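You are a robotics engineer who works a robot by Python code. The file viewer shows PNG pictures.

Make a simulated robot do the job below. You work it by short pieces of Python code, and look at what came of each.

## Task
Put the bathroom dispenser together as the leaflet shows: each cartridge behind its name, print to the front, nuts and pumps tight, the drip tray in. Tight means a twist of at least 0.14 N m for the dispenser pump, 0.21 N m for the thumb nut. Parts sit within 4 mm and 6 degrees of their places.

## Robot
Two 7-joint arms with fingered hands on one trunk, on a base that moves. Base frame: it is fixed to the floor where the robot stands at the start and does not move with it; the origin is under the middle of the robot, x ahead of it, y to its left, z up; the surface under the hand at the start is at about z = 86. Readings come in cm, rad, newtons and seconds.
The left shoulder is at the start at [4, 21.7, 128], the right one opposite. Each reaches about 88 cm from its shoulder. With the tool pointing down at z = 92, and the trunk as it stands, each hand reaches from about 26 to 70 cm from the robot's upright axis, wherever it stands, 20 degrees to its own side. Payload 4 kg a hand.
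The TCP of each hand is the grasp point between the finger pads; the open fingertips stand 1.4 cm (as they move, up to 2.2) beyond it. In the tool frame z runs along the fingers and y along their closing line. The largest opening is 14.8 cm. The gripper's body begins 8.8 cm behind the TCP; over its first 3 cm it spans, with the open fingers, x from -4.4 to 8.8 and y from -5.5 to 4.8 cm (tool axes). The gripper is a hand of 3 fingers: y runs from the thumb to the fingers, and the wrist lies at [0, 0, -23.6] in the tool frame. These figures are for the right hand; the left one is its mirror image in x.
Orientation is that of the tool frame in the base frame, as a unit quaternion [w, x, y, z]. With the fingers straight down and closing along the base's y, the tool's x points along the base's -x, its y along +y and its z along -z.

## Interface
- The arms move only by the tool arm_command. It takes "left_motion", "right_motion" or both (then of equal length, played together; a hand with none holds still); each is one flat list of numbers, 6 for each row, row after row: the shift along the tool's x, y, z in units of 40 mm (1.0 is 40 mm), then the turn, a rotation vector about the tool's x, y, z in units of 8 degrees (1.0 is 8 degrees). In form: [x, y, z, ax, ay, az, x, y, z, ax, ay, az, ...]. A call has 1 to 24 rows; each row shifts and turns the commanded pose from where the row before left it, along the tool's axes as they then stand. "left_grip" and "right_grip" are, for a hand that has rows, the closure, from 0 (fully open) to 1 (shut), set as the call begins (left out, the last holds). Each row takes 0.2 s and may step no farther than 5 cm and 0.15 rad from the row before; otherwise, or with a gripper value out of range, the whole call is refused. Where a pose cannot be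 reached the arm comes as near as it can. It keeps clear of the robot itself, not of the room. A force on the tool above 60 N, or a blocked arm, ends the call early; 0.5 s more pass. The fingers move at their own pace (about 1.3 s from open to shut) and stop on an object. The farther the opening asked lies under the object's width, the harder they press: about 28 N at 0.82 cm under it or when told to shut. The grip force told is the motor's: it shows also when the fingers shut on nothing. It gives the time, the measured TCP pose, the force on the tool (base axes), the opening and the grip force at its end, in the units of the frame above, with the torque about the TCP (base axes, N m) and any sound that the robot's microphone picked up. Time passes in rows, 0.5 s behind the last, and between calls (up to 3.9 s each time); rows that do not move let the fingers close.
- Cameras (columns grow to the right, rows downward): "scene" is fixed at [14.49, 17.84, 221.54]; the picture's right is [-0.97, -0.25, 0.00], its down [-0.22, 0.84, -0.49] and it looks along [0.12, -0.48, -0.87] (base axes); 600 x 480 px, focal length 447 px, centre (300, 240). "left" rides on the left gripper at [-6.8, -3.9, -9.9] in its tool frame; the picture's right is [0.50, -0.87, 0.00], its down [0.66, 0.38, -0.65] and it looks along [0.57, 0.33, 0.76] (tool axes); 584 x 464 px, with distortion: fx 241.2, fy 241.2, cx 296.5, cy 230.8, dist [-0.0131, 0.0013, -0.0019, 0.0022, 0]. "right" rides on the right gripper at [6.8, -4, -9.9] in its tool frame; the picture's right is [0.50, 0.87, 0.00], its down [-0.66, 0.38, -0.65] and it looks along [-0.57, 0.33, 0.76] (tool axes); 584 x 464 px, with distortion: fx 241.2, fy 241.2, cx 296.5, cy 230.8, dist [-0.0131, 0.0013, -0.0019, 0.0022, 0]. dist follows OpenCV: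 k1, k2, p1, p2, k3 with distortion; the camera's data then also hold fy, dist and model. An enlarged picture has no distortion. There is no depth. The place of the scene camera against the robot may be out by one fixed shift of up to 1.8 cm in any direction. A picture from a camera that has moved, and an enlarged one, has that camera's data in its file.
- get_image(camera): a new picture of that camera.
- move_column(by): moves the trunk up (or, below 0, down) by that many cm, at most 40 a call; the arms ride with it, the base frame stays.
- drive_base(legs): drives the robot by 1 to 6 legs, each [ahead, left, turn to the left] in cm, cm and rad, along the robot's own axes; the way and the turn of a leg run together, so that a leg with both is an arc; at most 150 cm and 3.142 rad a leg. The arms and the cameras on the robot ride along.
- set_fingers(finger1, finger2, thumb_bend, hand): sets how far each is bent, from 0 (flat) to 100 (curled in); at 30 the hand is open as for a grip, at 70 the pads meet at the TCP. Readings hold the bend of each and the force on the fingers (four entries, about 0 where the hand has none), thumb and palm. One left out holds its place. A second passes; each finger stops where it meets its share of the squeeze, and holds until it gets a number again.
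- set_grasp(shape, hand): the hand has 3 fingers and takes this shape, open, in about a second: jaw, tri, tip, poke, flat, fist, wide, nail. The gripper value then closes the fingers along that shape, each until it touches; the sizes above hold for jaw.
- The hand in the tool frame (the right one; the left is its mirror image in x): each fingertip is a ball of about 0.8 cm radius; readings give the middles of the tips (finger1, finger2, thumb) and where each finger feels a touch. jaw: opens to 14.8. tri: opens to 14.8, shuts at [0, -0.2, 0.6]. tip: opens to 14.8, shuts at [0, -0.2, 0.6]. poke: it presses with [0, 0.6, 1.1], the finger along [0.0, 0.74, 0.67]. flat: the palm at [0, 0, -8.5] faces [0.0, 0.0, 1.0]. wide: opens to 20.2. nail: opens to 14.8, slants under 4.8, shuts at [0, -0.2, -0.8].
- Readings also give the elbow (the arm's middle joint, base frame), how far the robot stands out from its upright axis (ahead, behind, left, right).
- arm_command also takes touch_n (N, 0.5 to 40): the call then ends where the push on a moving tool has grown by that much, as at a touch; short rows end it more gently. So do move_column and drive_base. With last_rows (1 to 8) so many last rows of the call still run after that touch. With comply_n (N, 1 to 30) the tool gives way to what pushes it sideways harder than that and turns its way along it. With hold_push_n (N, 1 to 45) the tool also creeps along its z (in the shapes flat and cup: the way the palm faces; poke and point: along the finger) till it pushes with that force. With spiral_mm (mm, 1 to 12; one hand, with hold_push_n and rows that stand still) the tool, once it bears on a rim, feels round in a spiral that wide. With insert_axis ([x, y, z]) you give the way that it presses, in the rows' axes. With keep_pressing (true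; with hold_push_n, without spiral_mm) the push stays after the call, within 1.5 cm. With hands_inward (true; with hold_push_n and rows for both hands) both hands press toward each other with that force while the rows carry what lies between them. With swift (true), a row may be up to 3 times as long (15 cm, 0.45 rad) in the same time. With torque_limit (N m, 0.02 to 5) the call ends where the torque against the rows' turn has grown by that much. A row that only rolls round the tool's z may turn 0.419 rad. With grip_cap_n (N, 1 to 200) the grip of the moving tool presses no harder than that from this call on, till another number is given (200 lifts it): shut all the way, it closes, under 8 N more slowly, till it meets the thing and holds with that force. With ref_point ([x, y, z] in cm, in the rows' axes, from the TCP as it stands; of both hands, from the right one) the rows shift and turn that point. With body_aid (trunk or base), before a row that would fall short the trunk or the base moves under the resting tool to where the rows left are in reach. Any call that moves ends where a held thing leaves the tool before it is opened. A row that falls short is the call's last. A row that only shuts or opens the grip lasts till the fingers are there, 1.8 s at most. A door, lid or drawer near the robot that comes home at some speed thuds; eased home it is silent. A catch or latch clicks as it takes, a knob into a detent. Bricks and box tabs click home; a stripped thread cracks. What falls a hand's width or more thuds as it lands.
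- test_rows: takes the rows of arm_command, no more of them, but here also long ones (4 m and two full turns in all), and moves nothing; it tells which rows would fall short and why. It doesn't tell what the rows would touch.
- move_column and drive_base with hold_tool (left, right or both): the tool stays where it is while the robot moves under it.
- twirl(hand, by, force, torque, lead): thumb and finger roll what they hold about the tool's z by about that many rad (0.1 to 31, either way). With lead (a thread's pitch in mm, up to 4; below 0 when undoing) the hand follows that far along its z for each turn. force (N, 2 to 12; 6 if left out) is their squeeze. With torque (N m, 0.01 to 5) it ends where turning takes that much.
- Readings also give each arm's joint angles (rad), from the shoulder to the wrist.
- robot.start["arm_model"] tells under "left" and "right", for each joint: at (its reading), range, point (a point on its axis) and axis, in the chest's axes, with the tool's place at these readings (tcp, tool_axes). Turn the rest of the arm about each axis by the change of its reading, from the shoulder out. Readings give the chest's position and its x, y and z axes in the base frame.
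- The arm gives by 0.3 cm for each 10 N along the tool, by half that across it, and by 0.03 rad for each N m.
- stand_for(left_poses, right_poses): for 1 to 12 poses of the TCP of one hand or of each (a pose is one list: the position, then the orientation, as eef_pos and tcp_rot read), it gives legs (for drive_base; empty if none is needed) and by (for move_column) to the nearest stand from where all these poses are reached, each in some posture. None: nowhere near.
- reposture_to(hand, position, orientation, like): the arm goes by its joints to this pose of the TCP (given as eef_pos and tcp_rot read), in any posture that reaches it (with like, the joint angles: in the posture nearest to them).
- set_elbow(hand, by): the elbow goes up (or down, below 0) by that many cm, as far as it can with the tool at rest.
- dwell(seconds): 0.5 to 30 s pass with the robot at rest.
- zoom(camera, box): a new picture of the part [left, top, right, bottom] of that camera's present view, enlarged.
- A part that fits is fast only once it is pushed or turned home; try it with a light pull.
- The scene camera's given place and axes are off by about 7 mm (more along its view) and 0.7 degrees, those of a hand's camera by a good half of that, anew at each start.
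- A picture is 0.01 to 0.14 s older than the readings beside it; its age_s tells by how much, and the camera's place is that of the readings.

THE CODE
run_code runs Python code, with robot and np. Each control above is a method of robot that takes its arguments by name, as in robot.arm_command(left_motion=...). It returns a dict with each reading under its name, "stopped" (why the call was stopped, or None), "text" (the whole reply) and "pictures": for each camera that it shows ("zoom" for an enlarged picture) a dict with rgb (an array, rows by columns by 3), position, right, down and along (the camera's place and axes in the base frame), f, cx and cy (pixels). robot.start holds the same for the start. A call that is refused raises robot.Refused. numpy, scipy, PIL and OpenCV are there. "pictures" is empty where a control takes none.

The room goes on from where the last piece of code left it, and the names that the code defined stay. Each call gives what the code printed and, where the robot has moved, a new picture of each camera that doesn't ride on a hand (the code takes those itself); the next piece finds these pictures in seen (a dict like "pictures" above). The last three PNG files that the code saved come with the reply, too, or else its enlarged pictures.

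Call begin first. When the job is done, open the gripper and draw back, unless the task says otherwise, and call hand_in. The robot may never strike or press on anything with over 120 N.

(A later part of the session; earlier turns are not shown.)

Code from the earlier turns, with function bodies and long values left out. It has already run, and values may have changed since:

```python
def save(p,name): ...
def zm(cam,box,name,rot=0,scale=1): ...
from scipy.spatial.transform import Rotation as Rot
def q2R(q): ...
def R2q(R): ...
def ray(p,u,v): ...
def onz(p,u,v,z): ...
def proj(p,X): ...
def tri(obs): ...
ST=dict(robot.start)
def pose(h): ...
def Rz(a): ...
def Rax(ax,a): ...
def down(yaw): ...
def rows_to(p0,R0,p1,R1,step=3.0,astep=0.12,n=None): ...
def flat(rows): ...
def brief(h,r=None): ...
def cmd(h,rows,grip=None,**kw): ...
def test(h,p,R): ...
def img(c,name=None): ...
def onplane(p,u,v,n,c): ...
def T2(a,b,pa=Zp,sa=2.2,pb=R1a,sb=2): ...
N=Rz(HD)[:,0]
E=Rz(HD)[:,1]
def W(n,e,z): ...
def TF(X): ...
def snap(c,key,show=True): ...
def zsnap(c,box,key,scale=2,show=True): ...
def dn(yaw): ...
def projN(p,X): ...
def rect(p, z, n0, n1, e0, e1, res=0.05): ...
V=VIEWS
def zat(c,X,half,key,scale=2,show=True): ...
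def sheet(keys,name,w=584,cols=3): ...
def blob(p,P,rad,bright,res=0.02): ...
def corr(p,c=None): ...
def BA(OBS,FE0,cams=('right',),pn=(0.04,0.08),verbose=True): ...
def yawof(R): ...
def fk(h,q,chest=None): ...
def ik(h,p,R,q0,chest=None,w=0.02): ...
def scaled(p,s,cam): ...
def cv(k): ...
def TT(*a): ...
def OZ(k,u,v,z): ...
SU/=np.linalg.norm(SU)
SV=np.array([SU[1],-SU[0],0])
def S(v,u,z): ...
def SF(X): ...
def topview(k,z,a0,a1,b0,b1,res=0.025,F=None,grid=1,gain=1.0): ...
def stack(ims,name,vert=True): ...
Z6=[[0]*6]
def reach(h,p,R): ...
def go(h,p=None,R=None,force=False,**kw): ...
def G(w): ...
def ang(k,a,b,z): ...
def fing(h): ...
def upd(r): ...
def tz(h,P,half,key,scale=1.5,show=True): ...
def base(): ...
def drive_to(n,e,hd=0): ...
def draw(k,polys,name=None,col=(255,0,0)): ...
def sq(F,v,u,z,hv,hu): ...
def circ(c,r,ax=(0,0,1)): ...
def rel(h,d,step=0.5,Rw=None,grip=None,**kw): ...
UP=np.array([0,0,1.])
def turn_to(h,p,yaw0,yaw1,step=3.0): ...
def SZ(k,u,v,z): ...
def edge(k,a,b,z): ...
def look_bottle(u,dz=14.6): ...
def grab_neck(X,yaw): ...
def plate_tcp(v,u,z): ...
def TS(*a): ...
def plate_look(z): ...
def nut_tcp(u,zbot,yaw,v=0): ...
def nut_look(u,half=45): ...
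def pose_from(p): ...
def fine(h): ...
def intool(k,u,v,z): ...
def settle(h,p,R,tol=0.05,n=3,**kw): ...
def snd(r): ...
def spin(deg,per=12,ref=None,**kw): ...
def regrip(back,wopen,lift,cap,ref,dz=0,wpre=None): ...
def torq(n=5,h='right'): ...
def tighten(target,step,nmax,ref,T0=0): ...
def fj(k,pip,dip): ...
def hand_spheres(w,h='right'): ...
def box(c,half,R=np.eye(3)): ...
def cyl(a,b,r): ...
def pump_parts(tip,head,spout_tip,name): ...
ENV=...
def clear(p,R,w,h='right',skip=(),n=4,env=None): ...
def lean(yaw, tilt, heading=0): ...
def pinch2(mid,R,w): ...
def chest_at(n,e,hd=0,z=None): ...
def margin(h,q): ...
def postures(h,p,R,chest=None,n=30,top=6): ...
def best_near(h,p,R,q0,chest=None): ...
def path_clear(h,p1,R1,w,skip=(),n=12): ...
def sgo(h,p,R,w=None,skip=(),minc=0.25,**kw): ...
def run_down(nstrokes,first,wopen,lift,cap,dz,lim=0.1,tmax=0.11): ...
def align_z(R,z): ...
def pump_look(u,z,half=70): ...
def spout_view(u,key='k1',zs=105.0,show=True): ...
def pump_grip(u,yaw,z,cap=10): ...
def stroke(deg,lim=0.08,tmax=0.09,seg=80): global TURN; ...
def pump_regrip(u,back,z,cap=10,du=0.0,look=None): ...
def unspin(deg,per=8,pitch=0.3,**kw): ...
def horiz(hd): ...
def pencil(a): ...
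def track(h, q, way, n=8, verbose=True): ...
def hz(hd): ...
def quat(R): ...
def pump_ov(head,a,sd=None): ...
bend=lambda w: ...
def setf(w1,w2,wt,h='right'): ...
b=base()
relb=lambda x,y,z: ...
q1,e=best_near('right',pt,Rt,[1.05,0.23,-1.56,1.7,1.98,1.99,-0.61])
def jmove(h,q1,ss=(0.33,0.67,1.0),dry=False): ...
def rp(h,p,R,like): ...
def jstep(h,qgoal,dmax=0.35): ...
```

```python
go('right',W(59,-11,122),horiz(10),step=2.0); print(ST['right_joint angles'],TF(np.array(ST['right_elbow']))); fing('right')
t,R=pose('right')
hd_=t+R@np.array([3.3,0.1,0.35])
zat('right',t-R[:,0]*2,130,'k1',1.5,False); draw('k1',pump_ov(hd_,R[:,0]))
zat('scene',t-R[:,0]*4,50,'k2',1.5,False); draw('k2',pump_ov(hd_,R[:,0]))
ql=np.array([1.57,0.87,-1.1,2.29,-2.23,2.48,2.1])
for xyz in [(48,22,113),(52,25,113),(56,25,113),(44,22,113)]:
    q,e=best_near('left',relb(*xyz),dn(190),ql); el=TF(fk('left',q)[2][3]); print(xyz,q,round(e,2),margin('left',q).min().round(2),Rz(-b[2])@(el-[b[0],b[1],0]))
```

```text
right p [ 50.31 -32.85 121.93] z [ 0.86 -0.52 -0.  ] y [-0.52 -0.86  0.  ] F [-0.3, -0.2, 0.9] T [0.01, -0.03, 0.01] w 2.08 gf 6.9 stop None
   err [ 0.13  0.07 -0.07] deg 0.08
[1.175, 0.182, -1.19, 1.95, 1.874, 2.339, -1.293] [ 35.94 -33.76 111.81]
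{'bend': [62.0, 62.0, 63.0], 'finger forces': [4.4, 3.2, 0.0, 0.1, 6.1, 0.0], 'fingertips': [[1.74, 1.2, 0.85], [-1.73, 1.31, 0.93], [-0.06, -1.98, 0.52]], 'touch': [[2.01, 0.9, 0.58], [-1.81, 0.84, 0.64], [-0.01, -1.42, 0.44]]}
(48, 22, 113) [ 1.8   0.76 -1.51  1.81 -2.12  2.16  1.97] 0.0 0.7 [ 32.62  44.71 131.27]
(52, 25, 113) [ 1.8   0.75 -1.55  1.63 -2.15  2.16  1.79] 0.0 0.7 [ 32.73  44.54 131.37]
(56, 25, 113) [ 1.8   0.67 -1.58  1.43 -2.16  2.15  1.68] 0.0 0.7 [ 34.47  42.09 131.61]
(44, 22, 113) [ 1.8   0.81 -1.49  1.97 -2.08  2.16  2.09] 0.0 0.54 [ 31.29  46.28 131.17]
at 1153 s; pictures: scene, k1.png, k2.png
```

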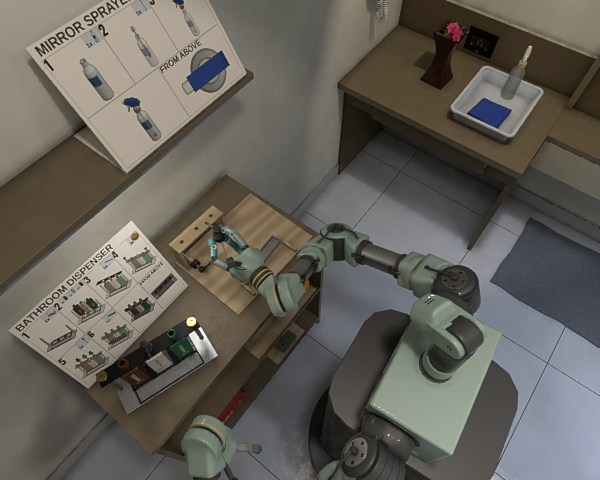

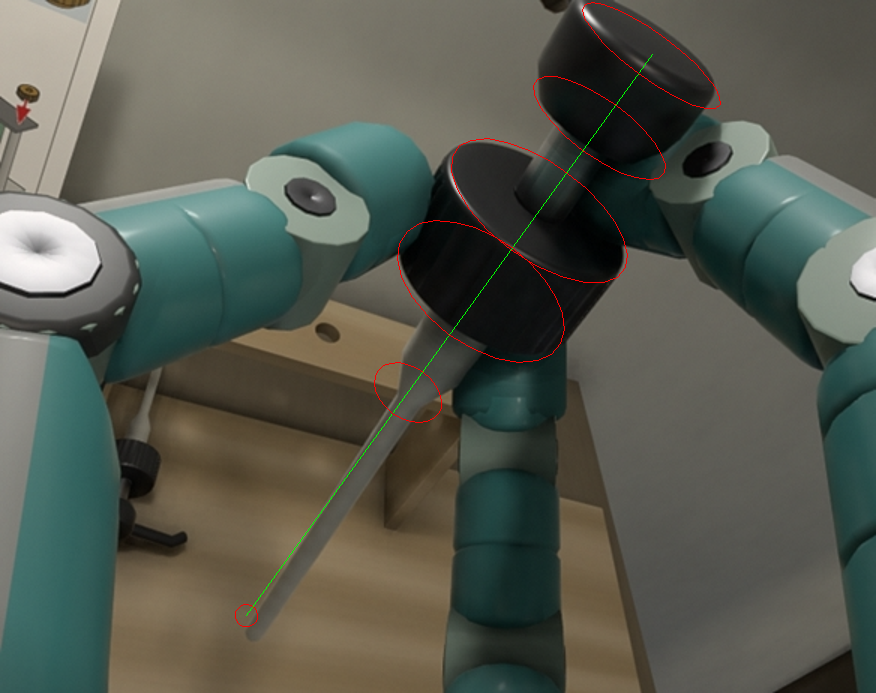

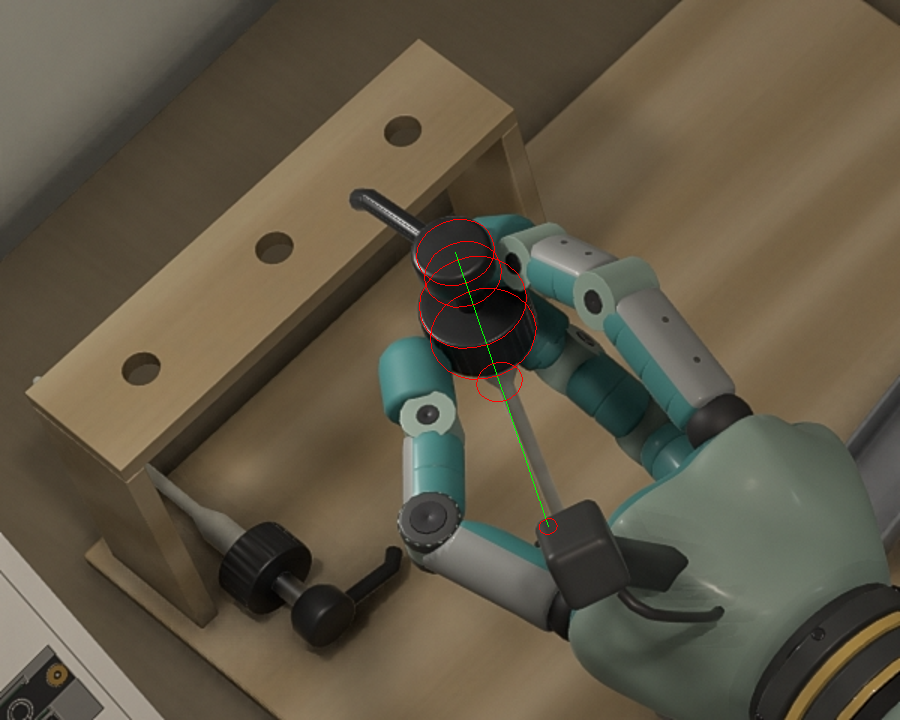

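```python
go('left',relb(44,28,112),dn(190),step=3)
go('left',relb(54,25,114),dn(190),step=3)
print(ST['left_joint angles'],TF(np.array(ST['left_elbow'])),ST['stands out'])
assert ST['stands out'][2]<53
drive_to(-4,23,8)
t,R=pose('right'); print(TF(t),SF(t),TF(pose('left')[0]),TF(np.array(ST['left_elbow']))); fing('right')
hd_=t+R@np.array([3.3,0.1,0.35])
ov=pump_ov(hd_,R[:,0])+[(circ(S(0,u,102.1),0.9),(0,255,255)) for u in (7.4,-7.4)]
zat('right',t-R[:,0]*6,130,'k1',1.5,False); draw('k1',ov)
zat('scene',t-R[:,0]*8,60,'k2',1.5,False); draw('k2',ov)
```

```text
left p [ 41.73   4.93 111.95] z [ 0.  0. -1.] y [-0.22 -0.98 -0.  ] F [0.5, 0.4, -0.7] T [0.01, 0.0, -0.02] w 14.81 gf 0.1 stop None
   err [-0.19  0.16 -0.05] deg 0.22
left p [ 50.75  -1.04 114.18] z [-0.   -0.01 -1.  ] y [-0.23 -0.97  0.01] F [0.0, -0.5, -0.1] T [0.0, -0.01, 0.01] w 14.81 gf 0.1 stop None
   err [ 0.14 -0.02  0.18] deg 0.72
[1.684, 0.716, -1.354, 1.539, -2.372, 2.361, 1.607] [ 24.98  34.6  129.74] [64.7, 27.6, 51.0, 32.3]
base [-4.06 23.02  7.69] None [64.7, 27.6, 51.1, 32.2]
[ 58.66  27.16 121.8 ] [ -5.2    5.32 121.8 ] [ 45.71  56.11 114.02] [ 22.85  70.84 129.62]
{'bend': [62.0, 62.0, 63.0], 'finger forces': [4.4, 3.2, 0.0, 0.1, 6.0, 0.0], 'fingertips': [[1.74, 1.2, 0.85], [-1.73, 1.31, 0.93], [-0.06, -1.98, 0.52]], 'touch': [[2.04, 0.99, 0.57], [-1.78, 0.71, 0.56], [0.06, -1.49, 0.4]]}
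at 1159 s; pictures: scene, k1.png, k2.png
```

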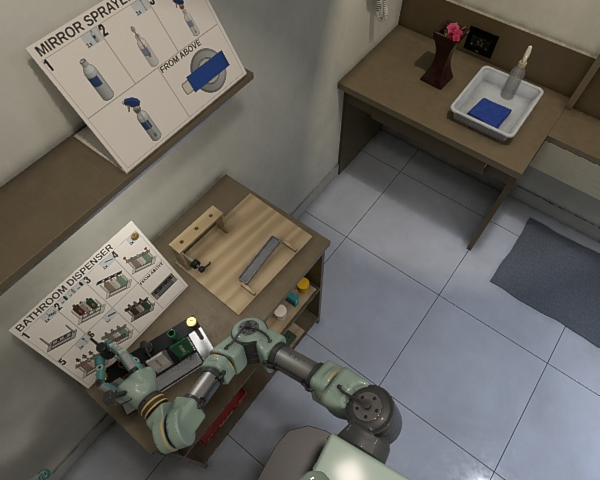

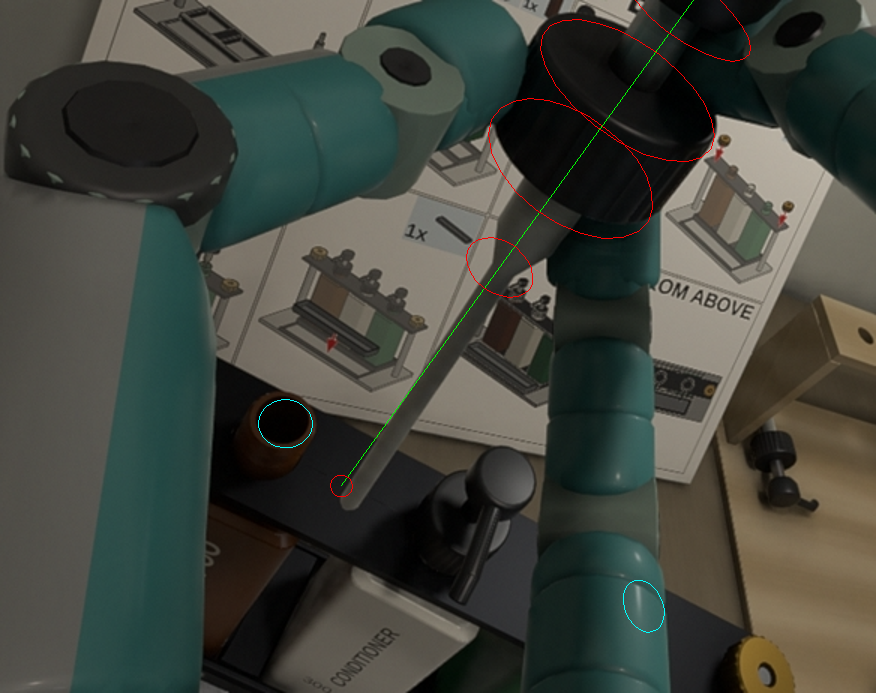

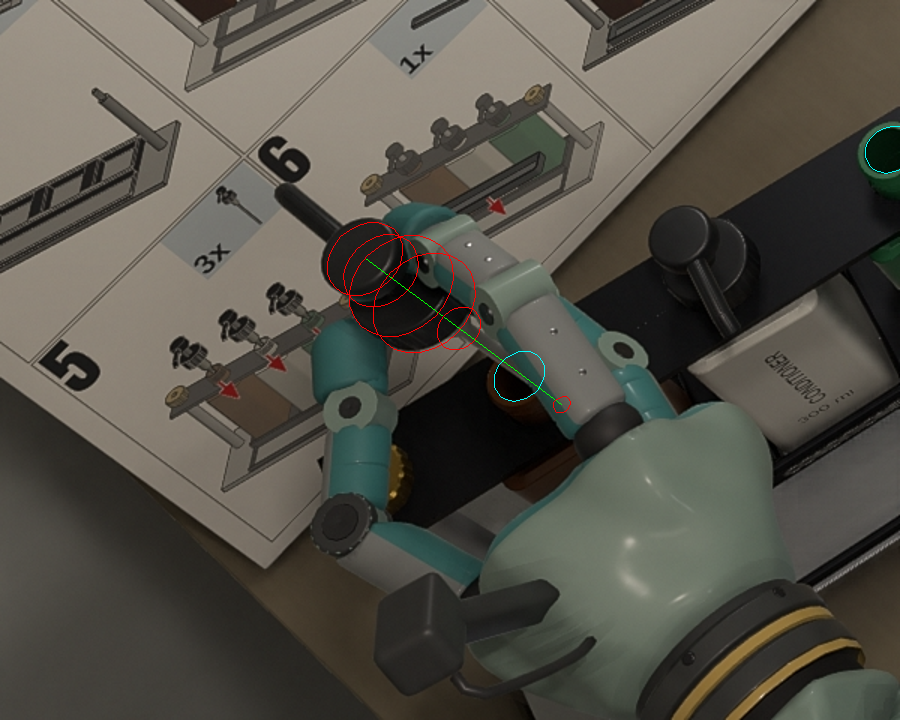

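```python
def tool_x(k,u,v,x):
    p=cv(k); t,Rt=pose_from(V[k]); o,d=ray(p,u,v); o=Rt.T@(o-t); d=Rt.T@d; return o+d*(x-o[0])/d[0]
tipT=tool_x('k1',350,503,-12.8); colT=np.array([0.25,0.1,0.33]); aT=(colT-tipT)/np.linalg.norm(colT-tipT); print(tipT,aT)
def plumb(hd,aT):
    R=horiz(hd); a=R@aT; c=np.cross(a,UP); return Rot.from_rotvec(c/np.linalg.norm(c)*np.arcsin(np.linalg.norm(c))).as_matrix()@R
Ri=plumb(3,aT); U=7.4
tgt=lambda zt: S(0,U,zt)-Ri@tipT
sgo('right',tgt(107),Ri,w=2.6,step=1.5)
sgo('right',tgt(103.2),Ri,w=2.6,step=1.0,touch_n=2)
settle('right',tgt(103.2),Ri)
print(ST['right_joint angles'])
def ins_look(U,half=50):
    t,R=pose('right'); a=R@aT; tip=t+R@tipT
    ov=pump_ov(tip+a*16.1,a)+[(circ(S(0,U,102.1),0.9),(0,255,255))]
    print('tip',SF(tip),'axis',a@SV,a@SU)
    zat('right',S(0,U,102.5),half,'k1',1.3,False); draw('k1',ov)
    zat('scene',S(0,U,106),35,'k2',1.3,False); draw('k2',ov)
ins_look(U)
```

```text
[-12.8    0.44  -0.05] [ 1.   -0.03  0.03]
clear (10.1, 'Ahead', 'f1_2', 1.0)
right p [ 69.48   0.87 120.04] z [ 0.79 -0.62  0.03] y [-0.62 -0.79 -0.03] F [0.9, 0.4, -0.5] T [0.02, 0.01, 0.0] w 2.08 gf 7.1 stop None
   err [-0.23  0.    0.24] deg 0.33
clear (6.9, 'Aspout', 'f1_2', 1.0)
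right p [ 69.72   0.89 115.97] z [ 0.79 -0.61  0.02] y [-0.61 -0.79 -0.03] F [0.1, 0.2, -0.4] T [0.0, 0.03, 0.01] w 2.08 gf 7.0 stop None
   err [ 0.01  0.02 -0.03] deg 0.40
settled 3 T [ 64.05  27.83 115.94] S [ -0.29   7.64 115.94] err [ 0.12  0.09 -0.07] deg 0.45 None
[1.098, 0.077, -1.236, 1.562, 1.831, 2.145, -0.972]
tip [  0.02   7.64 103.13] axis 0.0017019704192762 -0.0072971592592354076
at 1165 s; pictures: scene, k1.png, k2.png
```

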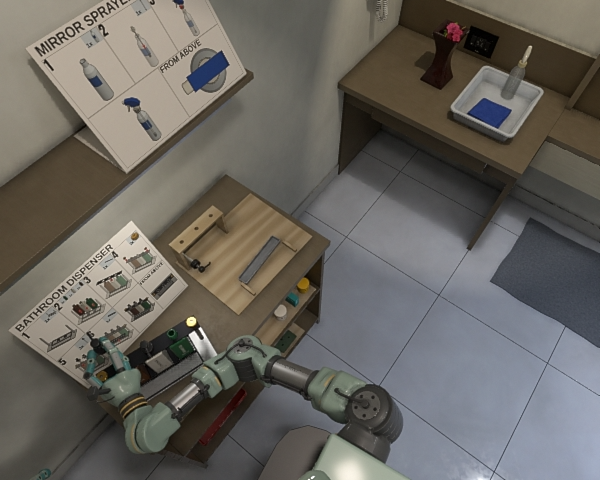

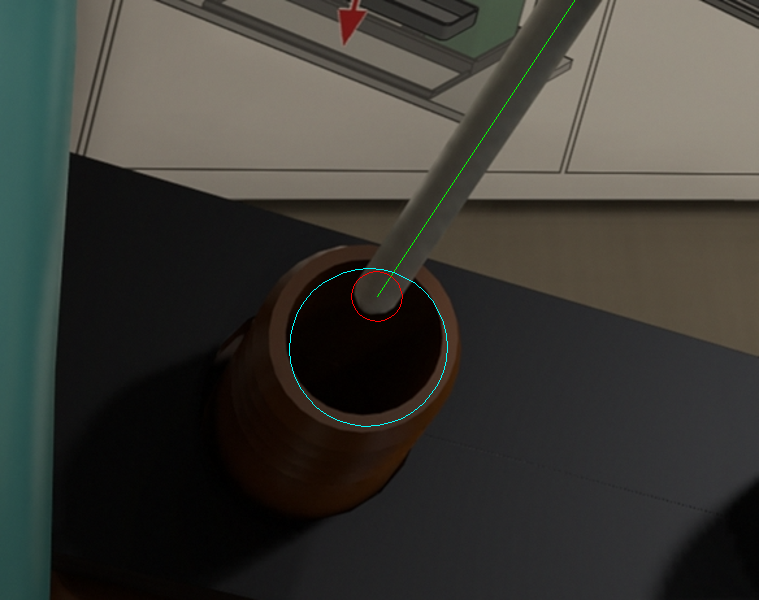

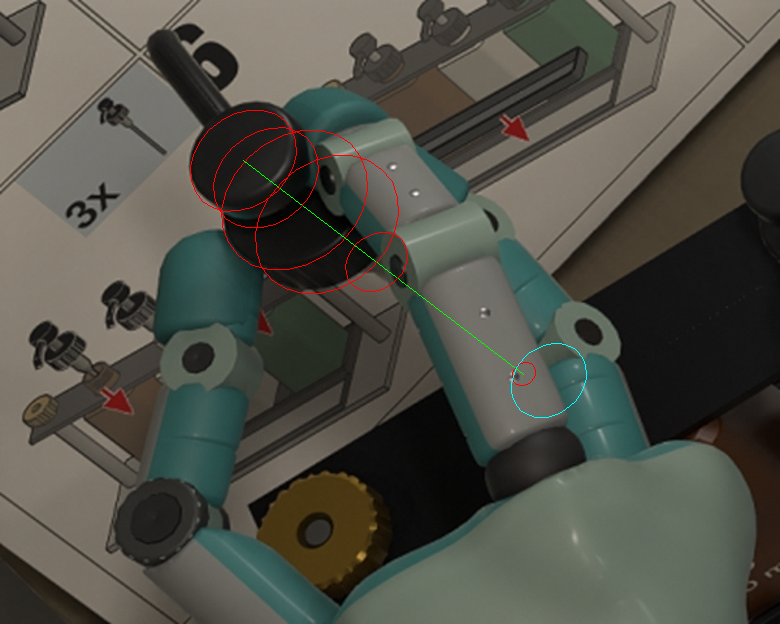

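```python
r=go('right',tgt(100.5),Ri,step=0.4,touch_n=1.5); assert not r['stopped']
r=go('right',tgt(94.2),Ri,step=0.6,touch_n=1.5)
print(ST['right_joint angles'],torq(2)); fing('right')
ins_look(U,80)
```

```text
right p [ 69.77   0.92 113.41] z [ 0.79 -0.61  0.03] y [-0.61 -0.79 -0.02] F [0.4, -0.2, 0.4] T [0.0, 0.0, -0.03] w 2.08 gf 6.4 stop None
   err [0.06 0.05 0.11] deg 0.26
right p [ 69.67   0.91 106.99] z [ 0.79 -0.62  0.03] y [-0.61 -0.79 -0.02] F [0.1, 0.1, -0.6] T [0.03, 0.01, 0.02] w 2.08 gf 6.4 stop None
   err [-0.04  0.04 -0.01] deg 0.24
[0.984, 0.079, -1.333, 1.435, 1.812, 2.042, -0.742] (array([ 0.03, -0.01, -0.01]), array([ 0.11,  0.1 , -0.51]))
{'bend': [62.0, 62.0, 63.0], 'finger forces': [4.4, 3.0, 0.1, 0.0, 5.9, 0.1], 'fingertips': [[1.74, 1.2, 0.85], [-1.73, 1.31, 0.93], [-0.06, -1.98, 0.52]], 'touch': [[2.03, 1.01, 0.52], [-1.85, 0.69, 0.56], [-0.05, -1.39, 0.39]]}
tip [-0.07  7.32 94.17] axis 0.0016749829640480165 0.005077916391964514
at 1170 s; pictures: scene, k1.png, k2.png
```

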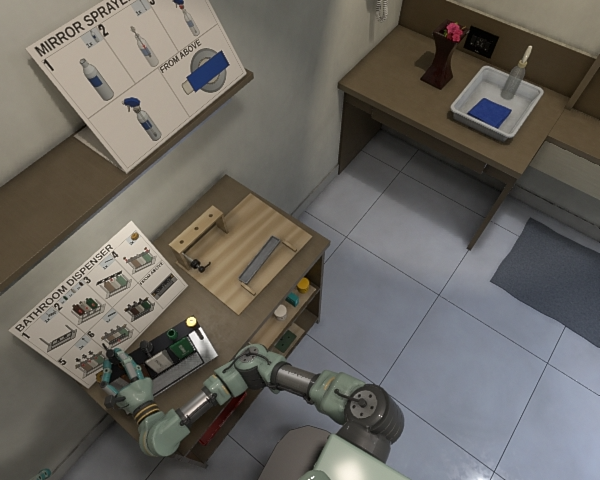

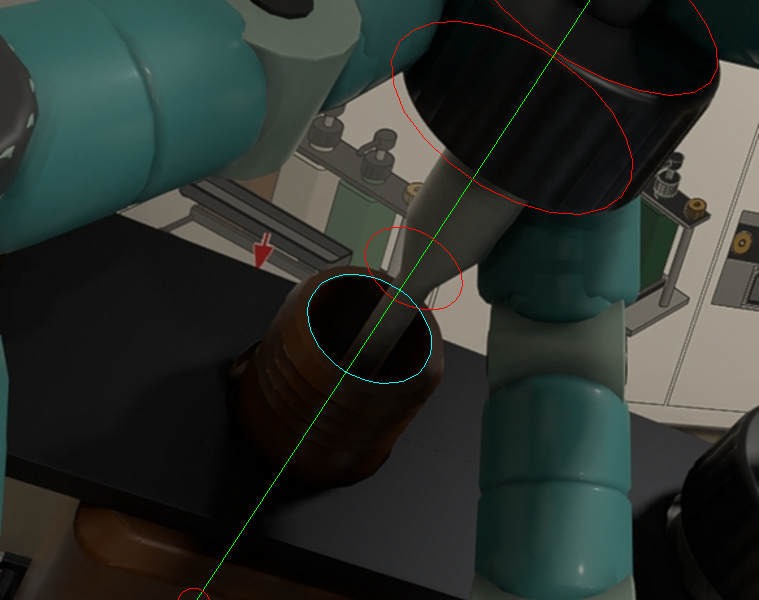

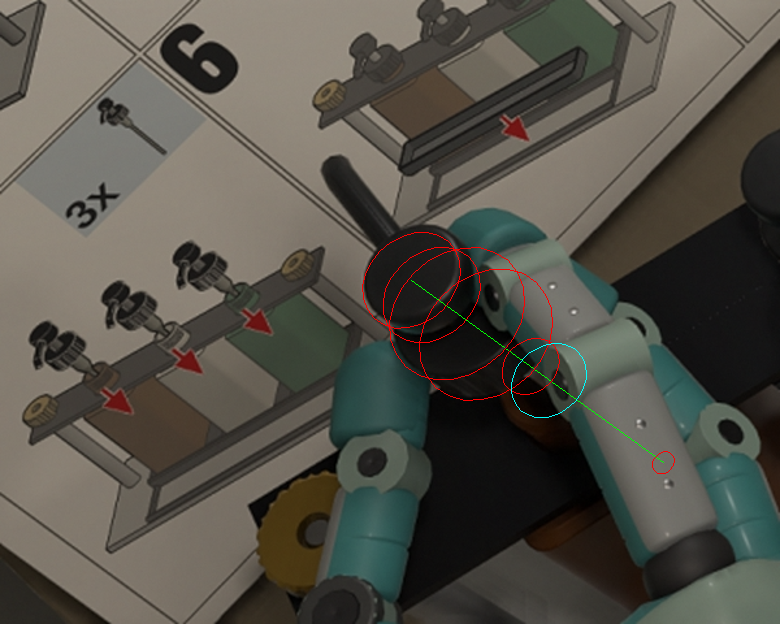

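```python
p1=tgt(92.35)+SU*0.15
print(clear(p1,Ri,[2.6,2.6,2.4],n=4))
r=go('right',p1+UP*1.6,Ri,step=0.3,touch_n=1.5)
r=go('right',p1,Ri,step=0.25,touch_n=1.5)
print(torq(2)); fing('right')
ins_look(U,90)
```

```text
[(-0.48, 'neck7.4', 'f1_0'), (0.37, 'plate', 'f1_1'), (0.66, 'bottles', 'f1_1'), (2.88, 'nut13.5', 'f2_1')]
right p [ 69.58   0.82 106.76] z [ 0.79 -0.62  0.04] y [-0.62 -0.79 -0.03] F [0.2, 0.2, -0.1] T [0.0, -0.01, -0.01] w 2.08 gf 6.8 stop None
   err [-0.22 -0.16  0.01] deg 0.38
right p [ 69.86   0.96 105.17] z [ 0.79 -0.61  0.02] y [-0.61 -0.79 -0.03] F [-0.9, -1.0, -1.1] T [0.0, 0.01, -0.02] w 2.05 gf 6.8 stop stopped in row 7 (right hand): the force on the tool changed by as much as was asked; the commanded pose now lies on the row's line, as far along as the tool got
   err [ 0.06 -0.02  0.02] deg 0.40
(array([-0.01,  0.01, -0.01]), array([-0.51, -0.17,  0.07]))
{'bend': [62.0, 63.0, 63.0], 'finger forces': [4.1, 3.4, 0.0, 0.1, 5.9, 0.0], 'fingertips': [[1.68, 1.07, 0.97], [-1.48, 1.3, 0.78], [0.03, -1.88, 0.52]], 'touch': [[1.97, 1.02, 0.62], [-1.64, 0.8, 0.38], [-0.1, -1.53, 0.4]]}
tip [ 0.    7.64 92.42] axis 0.002779678341232464 -0.005171308284725544
at 1174 s; pictures: scene, k1.png, k2.png
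```

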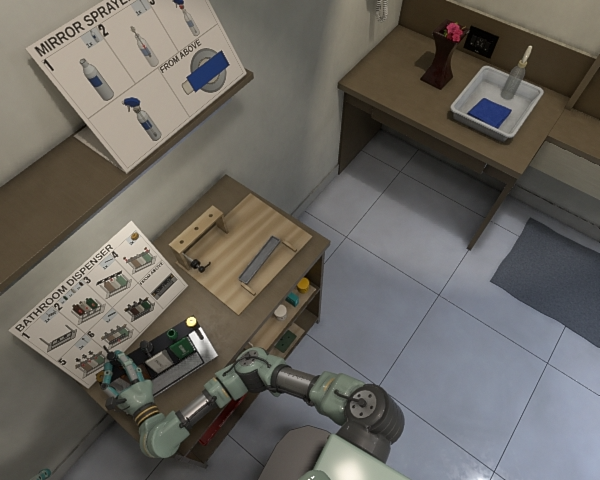

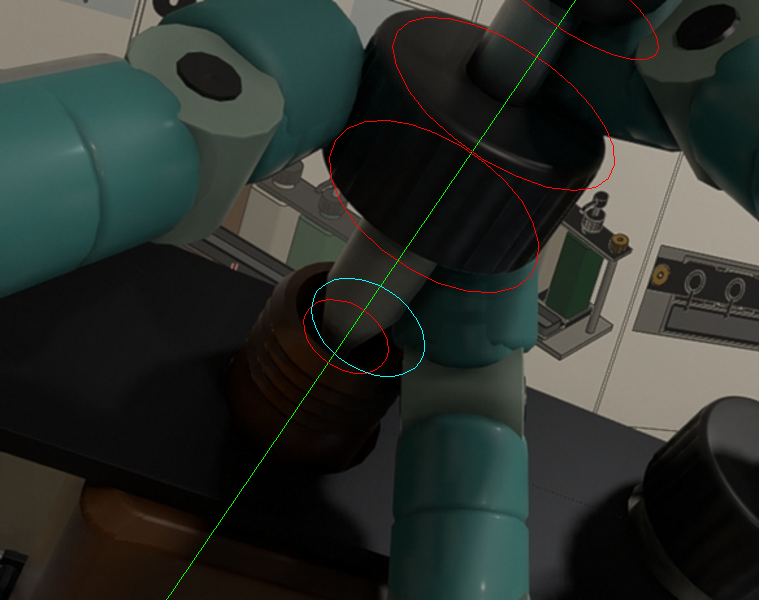

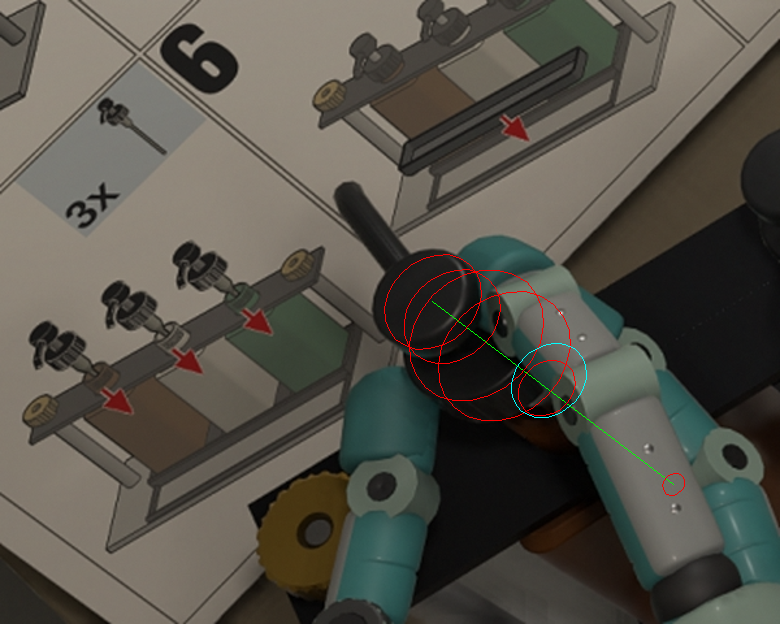

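```python
cmd('right',[[0.15/4,0,0,0,0,0]])
def thumb(bd,h='right'):
    r=upd(robot.set_fingers(thumb_bend=float(bd),hand=h)); fing(h); print(snd(r)); return r
thumb(61)
r=cmd('right',[[0,0.15/4,0,0,0,0]]*2); print(ST['right_force'],snd(r))
thumb(58)
r=cmd('right',[[0,0.15/4,0,0,0,0]]*3); print(ST['right_force'],snd(r))
zat('right',S(0,U,104),90,'k3',1.0,True)
thumb(54)
r=cmd('right',[[0,0.15/4,0,0,0,0]]*5); print(ST['right_force'],snd(r))
fing('right')
zat('right',S(0,U,104),90,'k1',1.3,True); zat('scene',S(0,U,105),35,'k2',1.3,True)
```

```text
{'bend': [64.0, 64.0, 60.0], 'finger forces': [2.5, 2.5, 0.1, 0.0, 1.1, 0.0], 'fingertips': [[1.6, 0.73, 0.87], [-1.44, 0.95, 0.78], [0.02, -2.45, 0.4]], 'touch': [[1.61, 0.72, 0.61], [-3.43, 1.19, -0.62], [-0.06, -1.85, 0.38]]}
[]
[-0.4, -0.6, -0.4] []
{'bend': [64.0, 65.0, 57.0], 'finger forces': [1.3, 1.7, 0.0, 0.1, 0.0, 0.0], 'fingertips': [[1.65, 0.61, 0.86], [-1.46, 0.82, 0.71], [0.05, -3.08, 0.48]], 'touch': [[0.99, 0.58, 0.71], [-0.96, 0.59, 0.77], None]}
[]
[-0.1, 0.3, -0.2] []
{'bend': [65.0, 65.0, 54.0], 'finger forces': [1.1, 1.4, 0.1, 0.0, 0.1, 0.0], 'fingertips': [[1.6, 0.38, 0.87], [-1.56, 0.7, 0.8], [-0.05, -3.71, 0.65]], 'touch': [[0.94, 0.31, 0.8], [-0.95, 0.52, 0.77], None]}
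[]
[-0.5, 0.8, -1.0] []
{'bend': [65.0, 65.0, 54.0], 'finger forces': [1.4, 1.3, 0.0, 0.0, 0.0, 0.1], 'fingertips': [[1.6, 0.38, 0.87], [-1.56, 0.7, 0.8], [-0.05, -3.71, 0.65]], 'touch': [[1.07, 0.16, 0.79], [-0.82, 0.56, 0.84], None]}
at 1181 s; pictures: scene, k3.png, k1.png, k2.png
```

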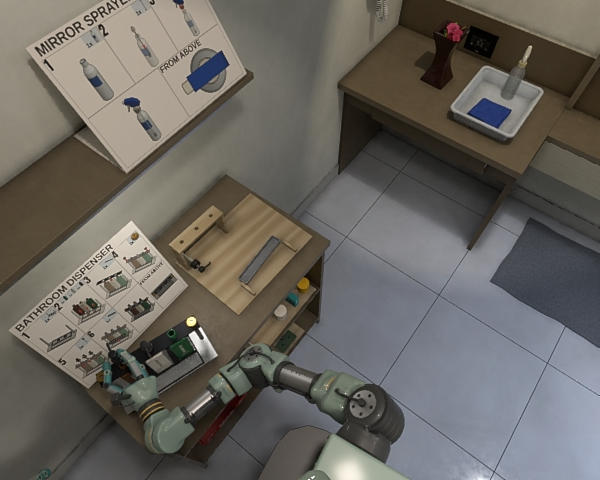

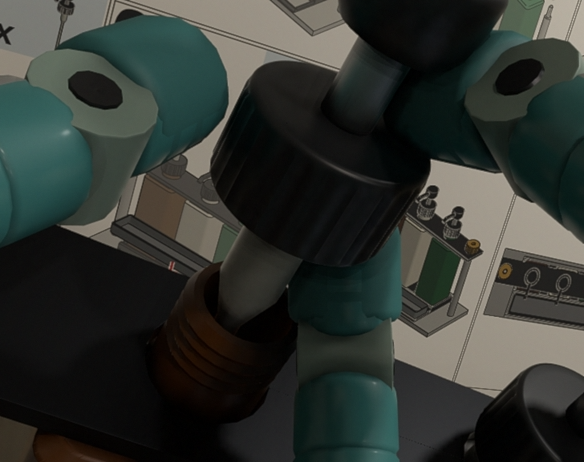

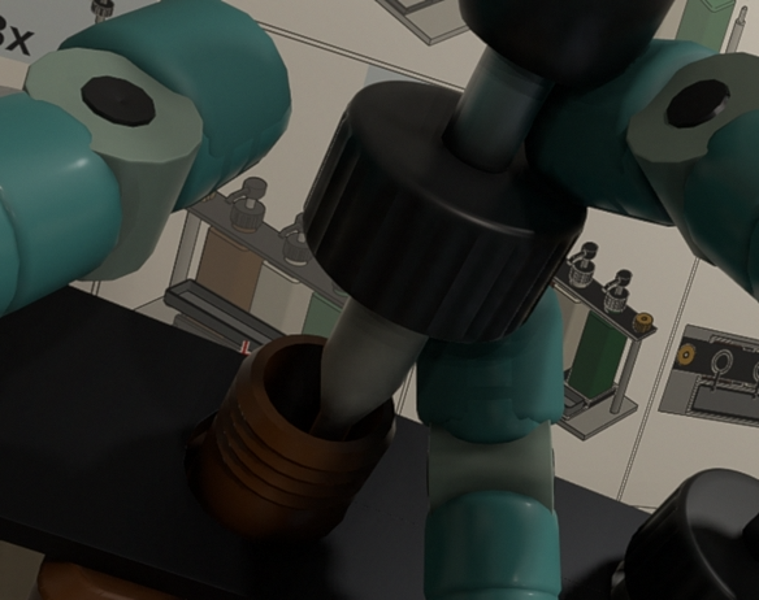

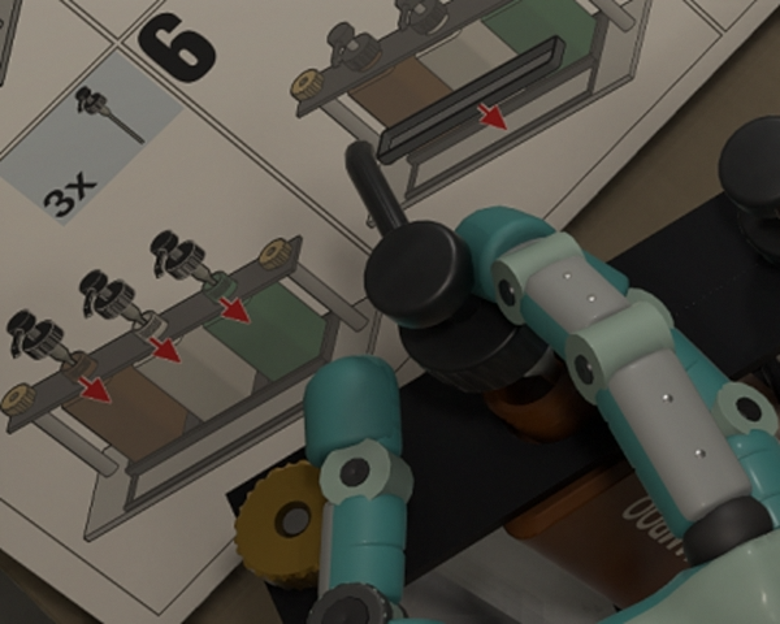

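```python
r=cmd('right',[[0,-0.15/4,0,0,0,0]]*3); print(ST['right_force'],snd(r))
r=upd(robot.set_fingers(finger1=61.5,finger2=61,hand='right')); fing('right'); print(snd(r))
zat('right',S(0,U,104),90,'k3',1.0,True)
r=cmd('right',[[0,0.15/4,0,0,0,0]]*5); print(ST['right_force'],snd(r))
fing('right'); print(SF(pose('right')[0]))
zat('right',S(0,U,104),90,'k1',1.3,True); zat('scene',S(0,U,105),35,'k2',1.3,True)
```

```text
[-0.4, -0.5, -0.5] []
{'bend': [62.0, 62.0, 54.0], 'finger forces': [0.0, 0.1, 0.1, 0.0, 0.0, 0.1], 'fingertips': [[2.12, 0.69, 0.79], [-2.0, 0.86, 0.79], [-0.05, -3.71, 0.65]]}
[]
[-0.2, -0.5, -0.6] []
{'bend': [61.0, 62.0, 54.0], 'finger forces': [0.0, 0.0, 0.0, 0.0, 0.0, 0.0], 'fingertips': [[2.19, 0.9, 0.77], [-2.0, 0.98, 0.69], [-0.05, -3.71, 0.65]]}
[ -0.38   5.99 105.46]
at 1185 s; pictures: scene, k3.png, k1.png, k2.png
```

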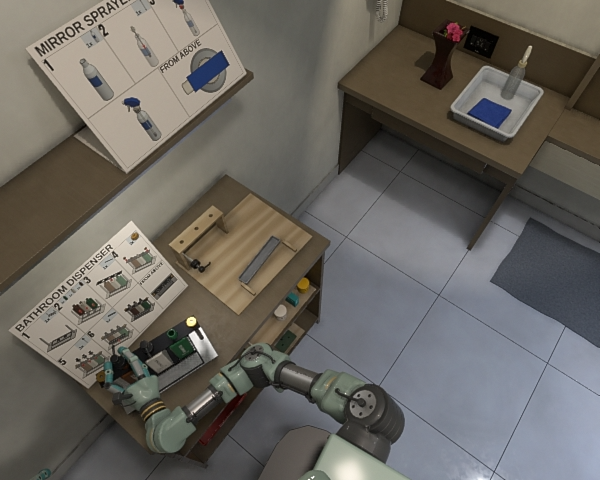

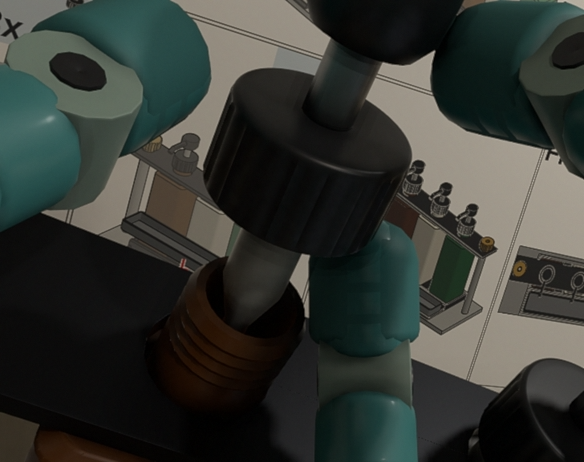

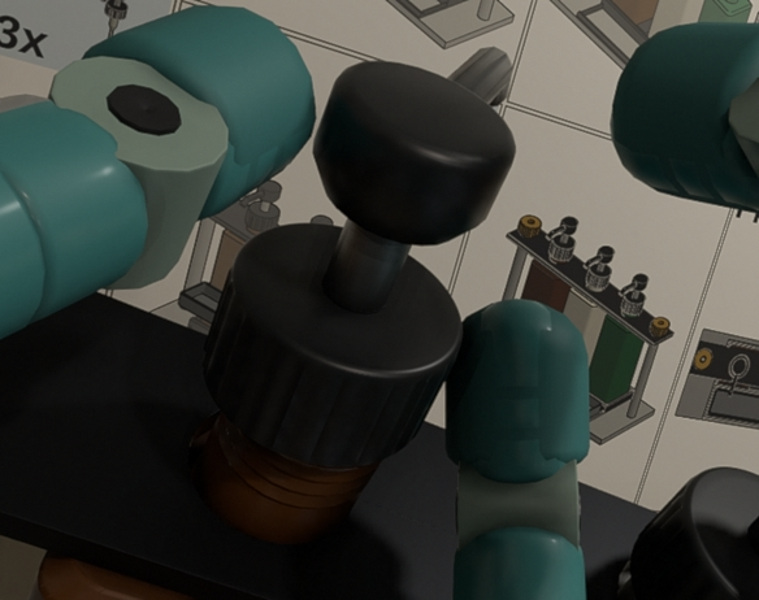

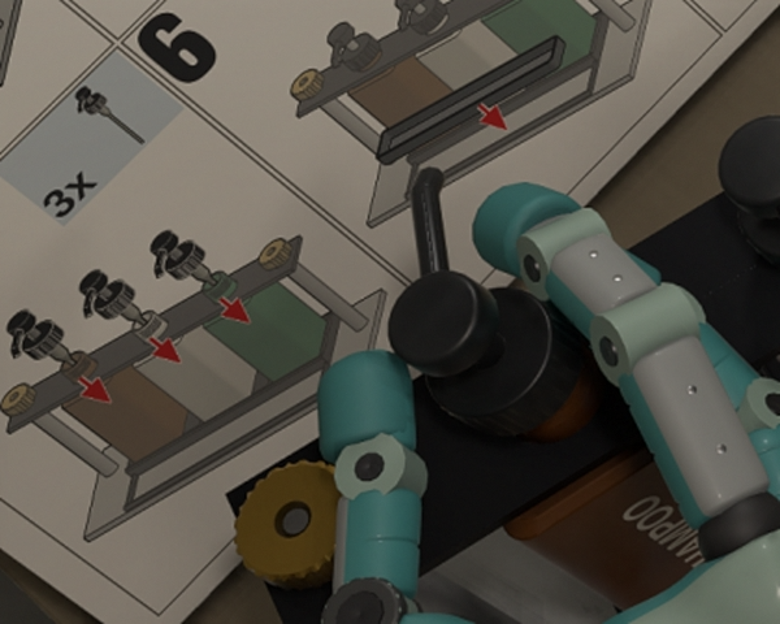

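```python
thumb(50)
r=cmd('right',[[0.1/4,0.1/4,0,0,0,0]]*2)
r=cmd('right',[[0.05/4,0,-0.5/4,0,0,0]]*8,touch_n=2); print(r['stopped'],ST['right_force'],snd(r))
r=cmd('right',[[1/4,0,-0.7/4,0,0,0]]*4); print(r['stopped'],SF(pose('right')[0]),ST['right_joint angles'])
ov=pump_ov(S(0,U,106.3),UP)
zat('right',S(0,U,104),60,'k1',1.3,False); draw('k1',ov); zat('scene',S(0,U,105),35,'k2',1.3,False); draw('k2',ov)
```

```text
{'bend': [61.0, 61.0, 50.0], 'finger forces': [0.0, 0.0, 0.1, 0.0, 0.0, 0.0], 'fingertips': [[2.08, 1.16, 0.59], [-2.04, 1.2, 0.58], [0.03, -4.48, 0.64]]}
[]
None [0.4, -0.3, 0.0] []
None [ -7.03   5.3  109.96] [0.873, 0.061, -1.222, 1.737, 1.522, 2.274, -1.141]
at 1190 s; pictures: scene, k1.png, k2.png
```

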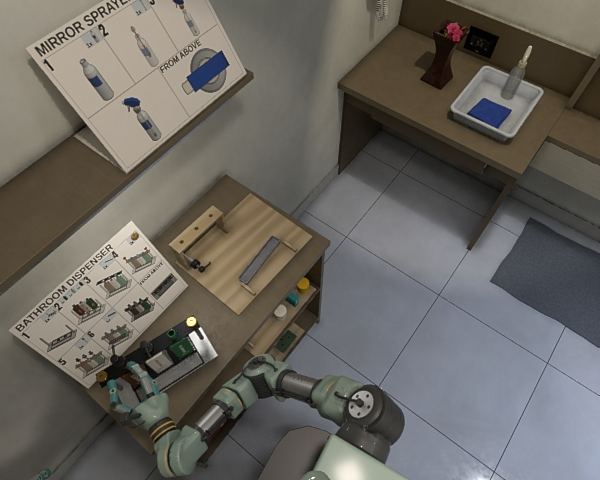

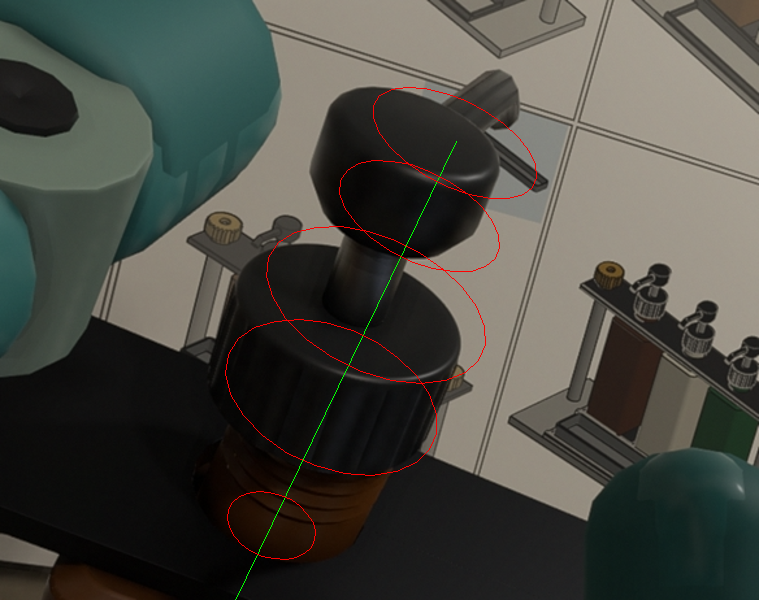

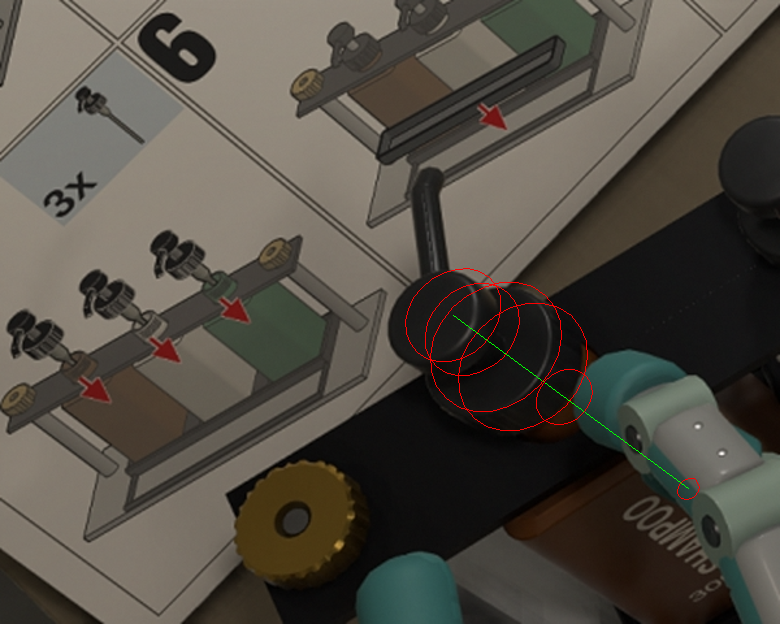

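```python
ENV.update(pump_parts(S(0,7.4,106.2-16.1)-SU*1.2,S(0,7.9,106.2),S(3.8,6.6,106),'B'))
go('right',S(-8,5,121),horiz(10),step=2.5)
drive_to(-4,-12,5)
b=base()
go('left',relb(38,28,113),dn(190),step=3)
print(TF(pose('left')[0]),ST['stands out'])
print(ST['right_joint angles'],TF(pose('right')[0]))
cmd('right',Z6*2,G(4.0))
for goal in ([1.25,0.48,-1.29,1.89,2.1,0.7,-0.06],[1.46,0.52,-1.3,1.81,2.3,-0.6,0.3],[1.6,0.6,-1.4,1.7,2.4,-1.7,0.3]):
    for i in range(6):
        if jstep('right',goal,0.45): break
```

```text
right p [ 62.12   4.24 120.82] z [ 0.86 -0.52  0.  ] y [-0.52 -0.86  0.  ] F [0.4, 0.0, 0.1] T [0.0, 0.02, 0.02] w 4.57 gf 0.0 stop None
   err [-0.16  0.22 -0.18] deg 0.17
base [ -5.01 -11.85   4.88] None [62.9, 27.6, 51.3, 28.1]
left p [ 35.37   5.76 113.2 ] z [ 0. -0. -1.] y [-0.22 -0.97  0.  ] F [0.8, -0.4, 0.1] T [-0.01, 0.01, 0.0] w 14.81 gf 0.0 stop None
   err [-0.18 -0.27  0.2 ] deg 0.23
[ 30.41  18.96 113.2 ] [62.9, 27.6, 58.4, 28.4]
[0.998, 0.054, -1.061, 1.974, 1.627, 2.351, -1.508] [ 55.44 -10.37 120.97]
[ 1.14  0.2  -1.22  1.95  1.75  2.   -1.09] [ 56.95 -10.17 128.01] tip [ 61.32 -10.57 115.99] None False
[ 1.24  0.32 -1.32  1.94  1.86  1.64 -0.71] [ 57.01  -8.13 132.52] tip [ 63.95  -7.87 121.77] None False
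[ 1.35  0.41 -1.44  1.91  1.96  1.29 -0.35] [ 56.6   -4.94 133.35] tip [ 64.17  -3.73 123.1 ] None False
[ 1.4   0.48 -1.5   1.89  2.    0.97 -0.03] [ 55.58  -2.48 132.11] tip [ 62.7   -0.46 121.67] None False
[ 1.4   0.5  -1.51  1.89  2.    0.87  0.07] [ 54.66  -1.98 131.48] tip [ 61.46   0.26 120.87] None False
[ 1.51  0.52 -1.58  1.86  1.95  0.53  0.28] [ 51.34   2.21 130.3 ] tip [ 58.78   3.24 119.93] None False
[ 1.55  0.52 -1.56  1.84  1.86  0.15  0.53] [ 48.01   4.37 127.76] tip [ 55.97   4.1  117.74] None False
[ 1.43  0.51 -1.31  1.82  2.01 -0.38  0.51] [ 45.51   4.32 124.92] tip [ 54.14   3.   115.56] None False
[ 1.41  0.51 -1.22  1.81  2.23 -0.66  0.38] [ 42.7    3.39 124.02] tip [ 52.07   2.45 115.35] None False
[ 1.52  0.55 -1.34  1.76  2.32 -1.08  0.32] [ 42.92  -2.13 116.09] tip [ 54.07  -4.37 110.22] None False
[ 1.64  0.59 -1.47  1.71  2.4  -1.46  0.25] [ 43.94 -10.89 111.47] tip [ 56.17 -12.75 108.2 ] None False
[ 1.68  0.61 -1.53  1.7   2.41 -1.59  0.23] [ 44.77 -14.68 110.13] tip [ 57.27 -16.21 107.83] None False
at 1215 s; pictures: scene
```

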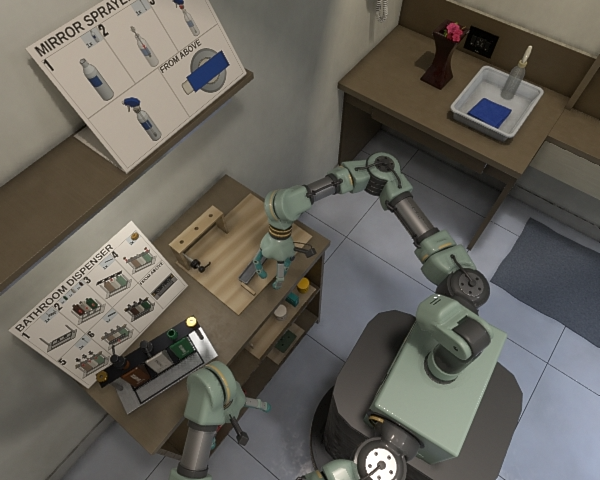

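```python
headC=W(73.64,-9.03,88.5); colC=W(76.69,-9.36,88.53); aC=(headC-colC)/np.linalg.norm(headC-colC)
hC=np.degrees(np.arctan2(-aC@E,-aC@N)); print('tube heading',hC)
for tilt in (10,15,20,25):
  for dz in (0.3,0.6):
    R=lean(270+hC,tilt,hC)
    # fingers f1,f2 land 1.1 cm behind the head's middle
    mid=headC-aC*1.2+UP*dz; p=mid-R@np.array([0,1.05,0.6])
    print(tilt,dz,TF(p),clear(p,R,[3.6,3.6,3.4],n=6))
R=lean(270+hC,18,hC); p=headC+UP*1.0
for b_ in [(10,-5,8),(10,-10,10),(12,0,5),(8,0,5)]:
    print(b_,best_near('right',p,R,[1.28,0.6,-1.12,1.25,2.14,-2.03,1.14],chest_at(*b_)))
```

```text
tube heading -6.1751935569169145
10 0.3 [73.7  -9.04 89.22] [(0.19, 'Ccollar', 'f1_0tip'), (0.49, 'Cspout', 'f1_0tip'), (0.5, 'board', 'f2_0tip'), (0.65, 'Chead', 'f0_0tip'), (0.69, 'racktop', 'palm'), (0.74, 'Cspout2', 'f1_0tip')]
10 0.6 [73.7  -9.04 89.52] [(0.23, 'Ccollar', 'f1_0tip'), (0.64, 'Cspout', 'f1_0tip'), (0.69, 'racktop', 'palm'), (0.7, 'Chead', 'f0_0tip'), (0.8, 'board', 'f2_0tip'), (0.9, 'Cspout2', 'f1_0tip')]
15 0.3 [73.67 -9.03 89.12] [(0.19, 'Ccollar', 'f1_0tip'), (0.19, 'board', 'f2_0tip'), (0.5, 'Cspout', 'f1_0tip'), (0.65, 'Chead', 'f0_0tip'), (0.75, 'Cspout2', 'f1_0tip'), (0.99, 'table', 'f2_0tip')]
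15 0.6 [73.67 -9.03 89.42] [(0.24, 'Ccollar', 'f1_0tip'), (0.49, 'board', 'f2_0tip'), (0.65, 'Cspout', 'f1_0tip'), (0.71, 'Chead', 'f0_0tip'), (0.91, 'Cspout2', 'f1_0tip'), (1.05, 'legL', 'f0_1')]
20 0.3 [73.65 -9.03 89.02] [(-0.1, 'board', 'f2_0tip'), (0.2, 'Ccollar', 'f1_0tip'), (0.5, 'Cspout', 'f1_0tip'), (0.65, 'Chead', 'f0_0tip'), (0.7, 'table', 'f2_0tip'), (0.75, 'Cspout2', 'f1_0tip')]
20 0.6 [73.65 -9.03 89.32] [(0.2, 'board', 'f2_0tip'), (0.25, 'Ccollar', 'f1_0tip'), (0.66, 'Cspout', 'f1_0tip'), (0.71, 'Chead', 'f0_0tip'), (0.91, 'Cspout2', 'f1_0tip'), (1.0, 'table', 'f2_0tip')]
25 0.3 [73.63 -9.03 88.91] [(-0.39, 'board', 'f2_0tip'), (0.21, 'Ccollar', 'f1_0tip'), (0.41, 'table', 'f2_0tip'), (0.5, 'Cspout', 'f1_0tip'), (0.62, 'Chead', 'f2_0tip'), (0.76, 'Cspout2', 'f1_0tip')]
25 0.6 [73.63 -9.03 89.21] [(-0.09, 'board', 'f2_0tip'), (0.26, 'Ccollar', 'f1_0tip'), (0.62, 'Chead', 'f2_0tip'), (0.66, 'Cspout', 'f1_0tip'), (0.71, 'table', 'f2_0tip'), (0.92, 'Cspout2', 'f1_0tip')]
(10, -5, 8) (array([ 1.15,  0.36, -1.27,  1.35,  1.43, -1.81,  1.74]), np.float64(2.4539995916958714e-05))
(10, -10, 10) (array([ 1.23,  0.3 , -1.4 ,  1.28,  1.47, -1.73,  1.8 ]), np.float64(3.6248167802859887e-06))
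(12, 0, 5) (array([ 1.12,  0.43, -1.25,  1.47,  1.44, -1.83,  1.72]), np.float64(3.3440242707378e-05))
(8, 0, 5) (array([ 1.16,  0.36, -1.25,  1.25,  1.42, -1.73,  1.56]), np.float64(1.7348319257134037e-06))
at 1215 s; pictures: none, as the robot has not moved
```

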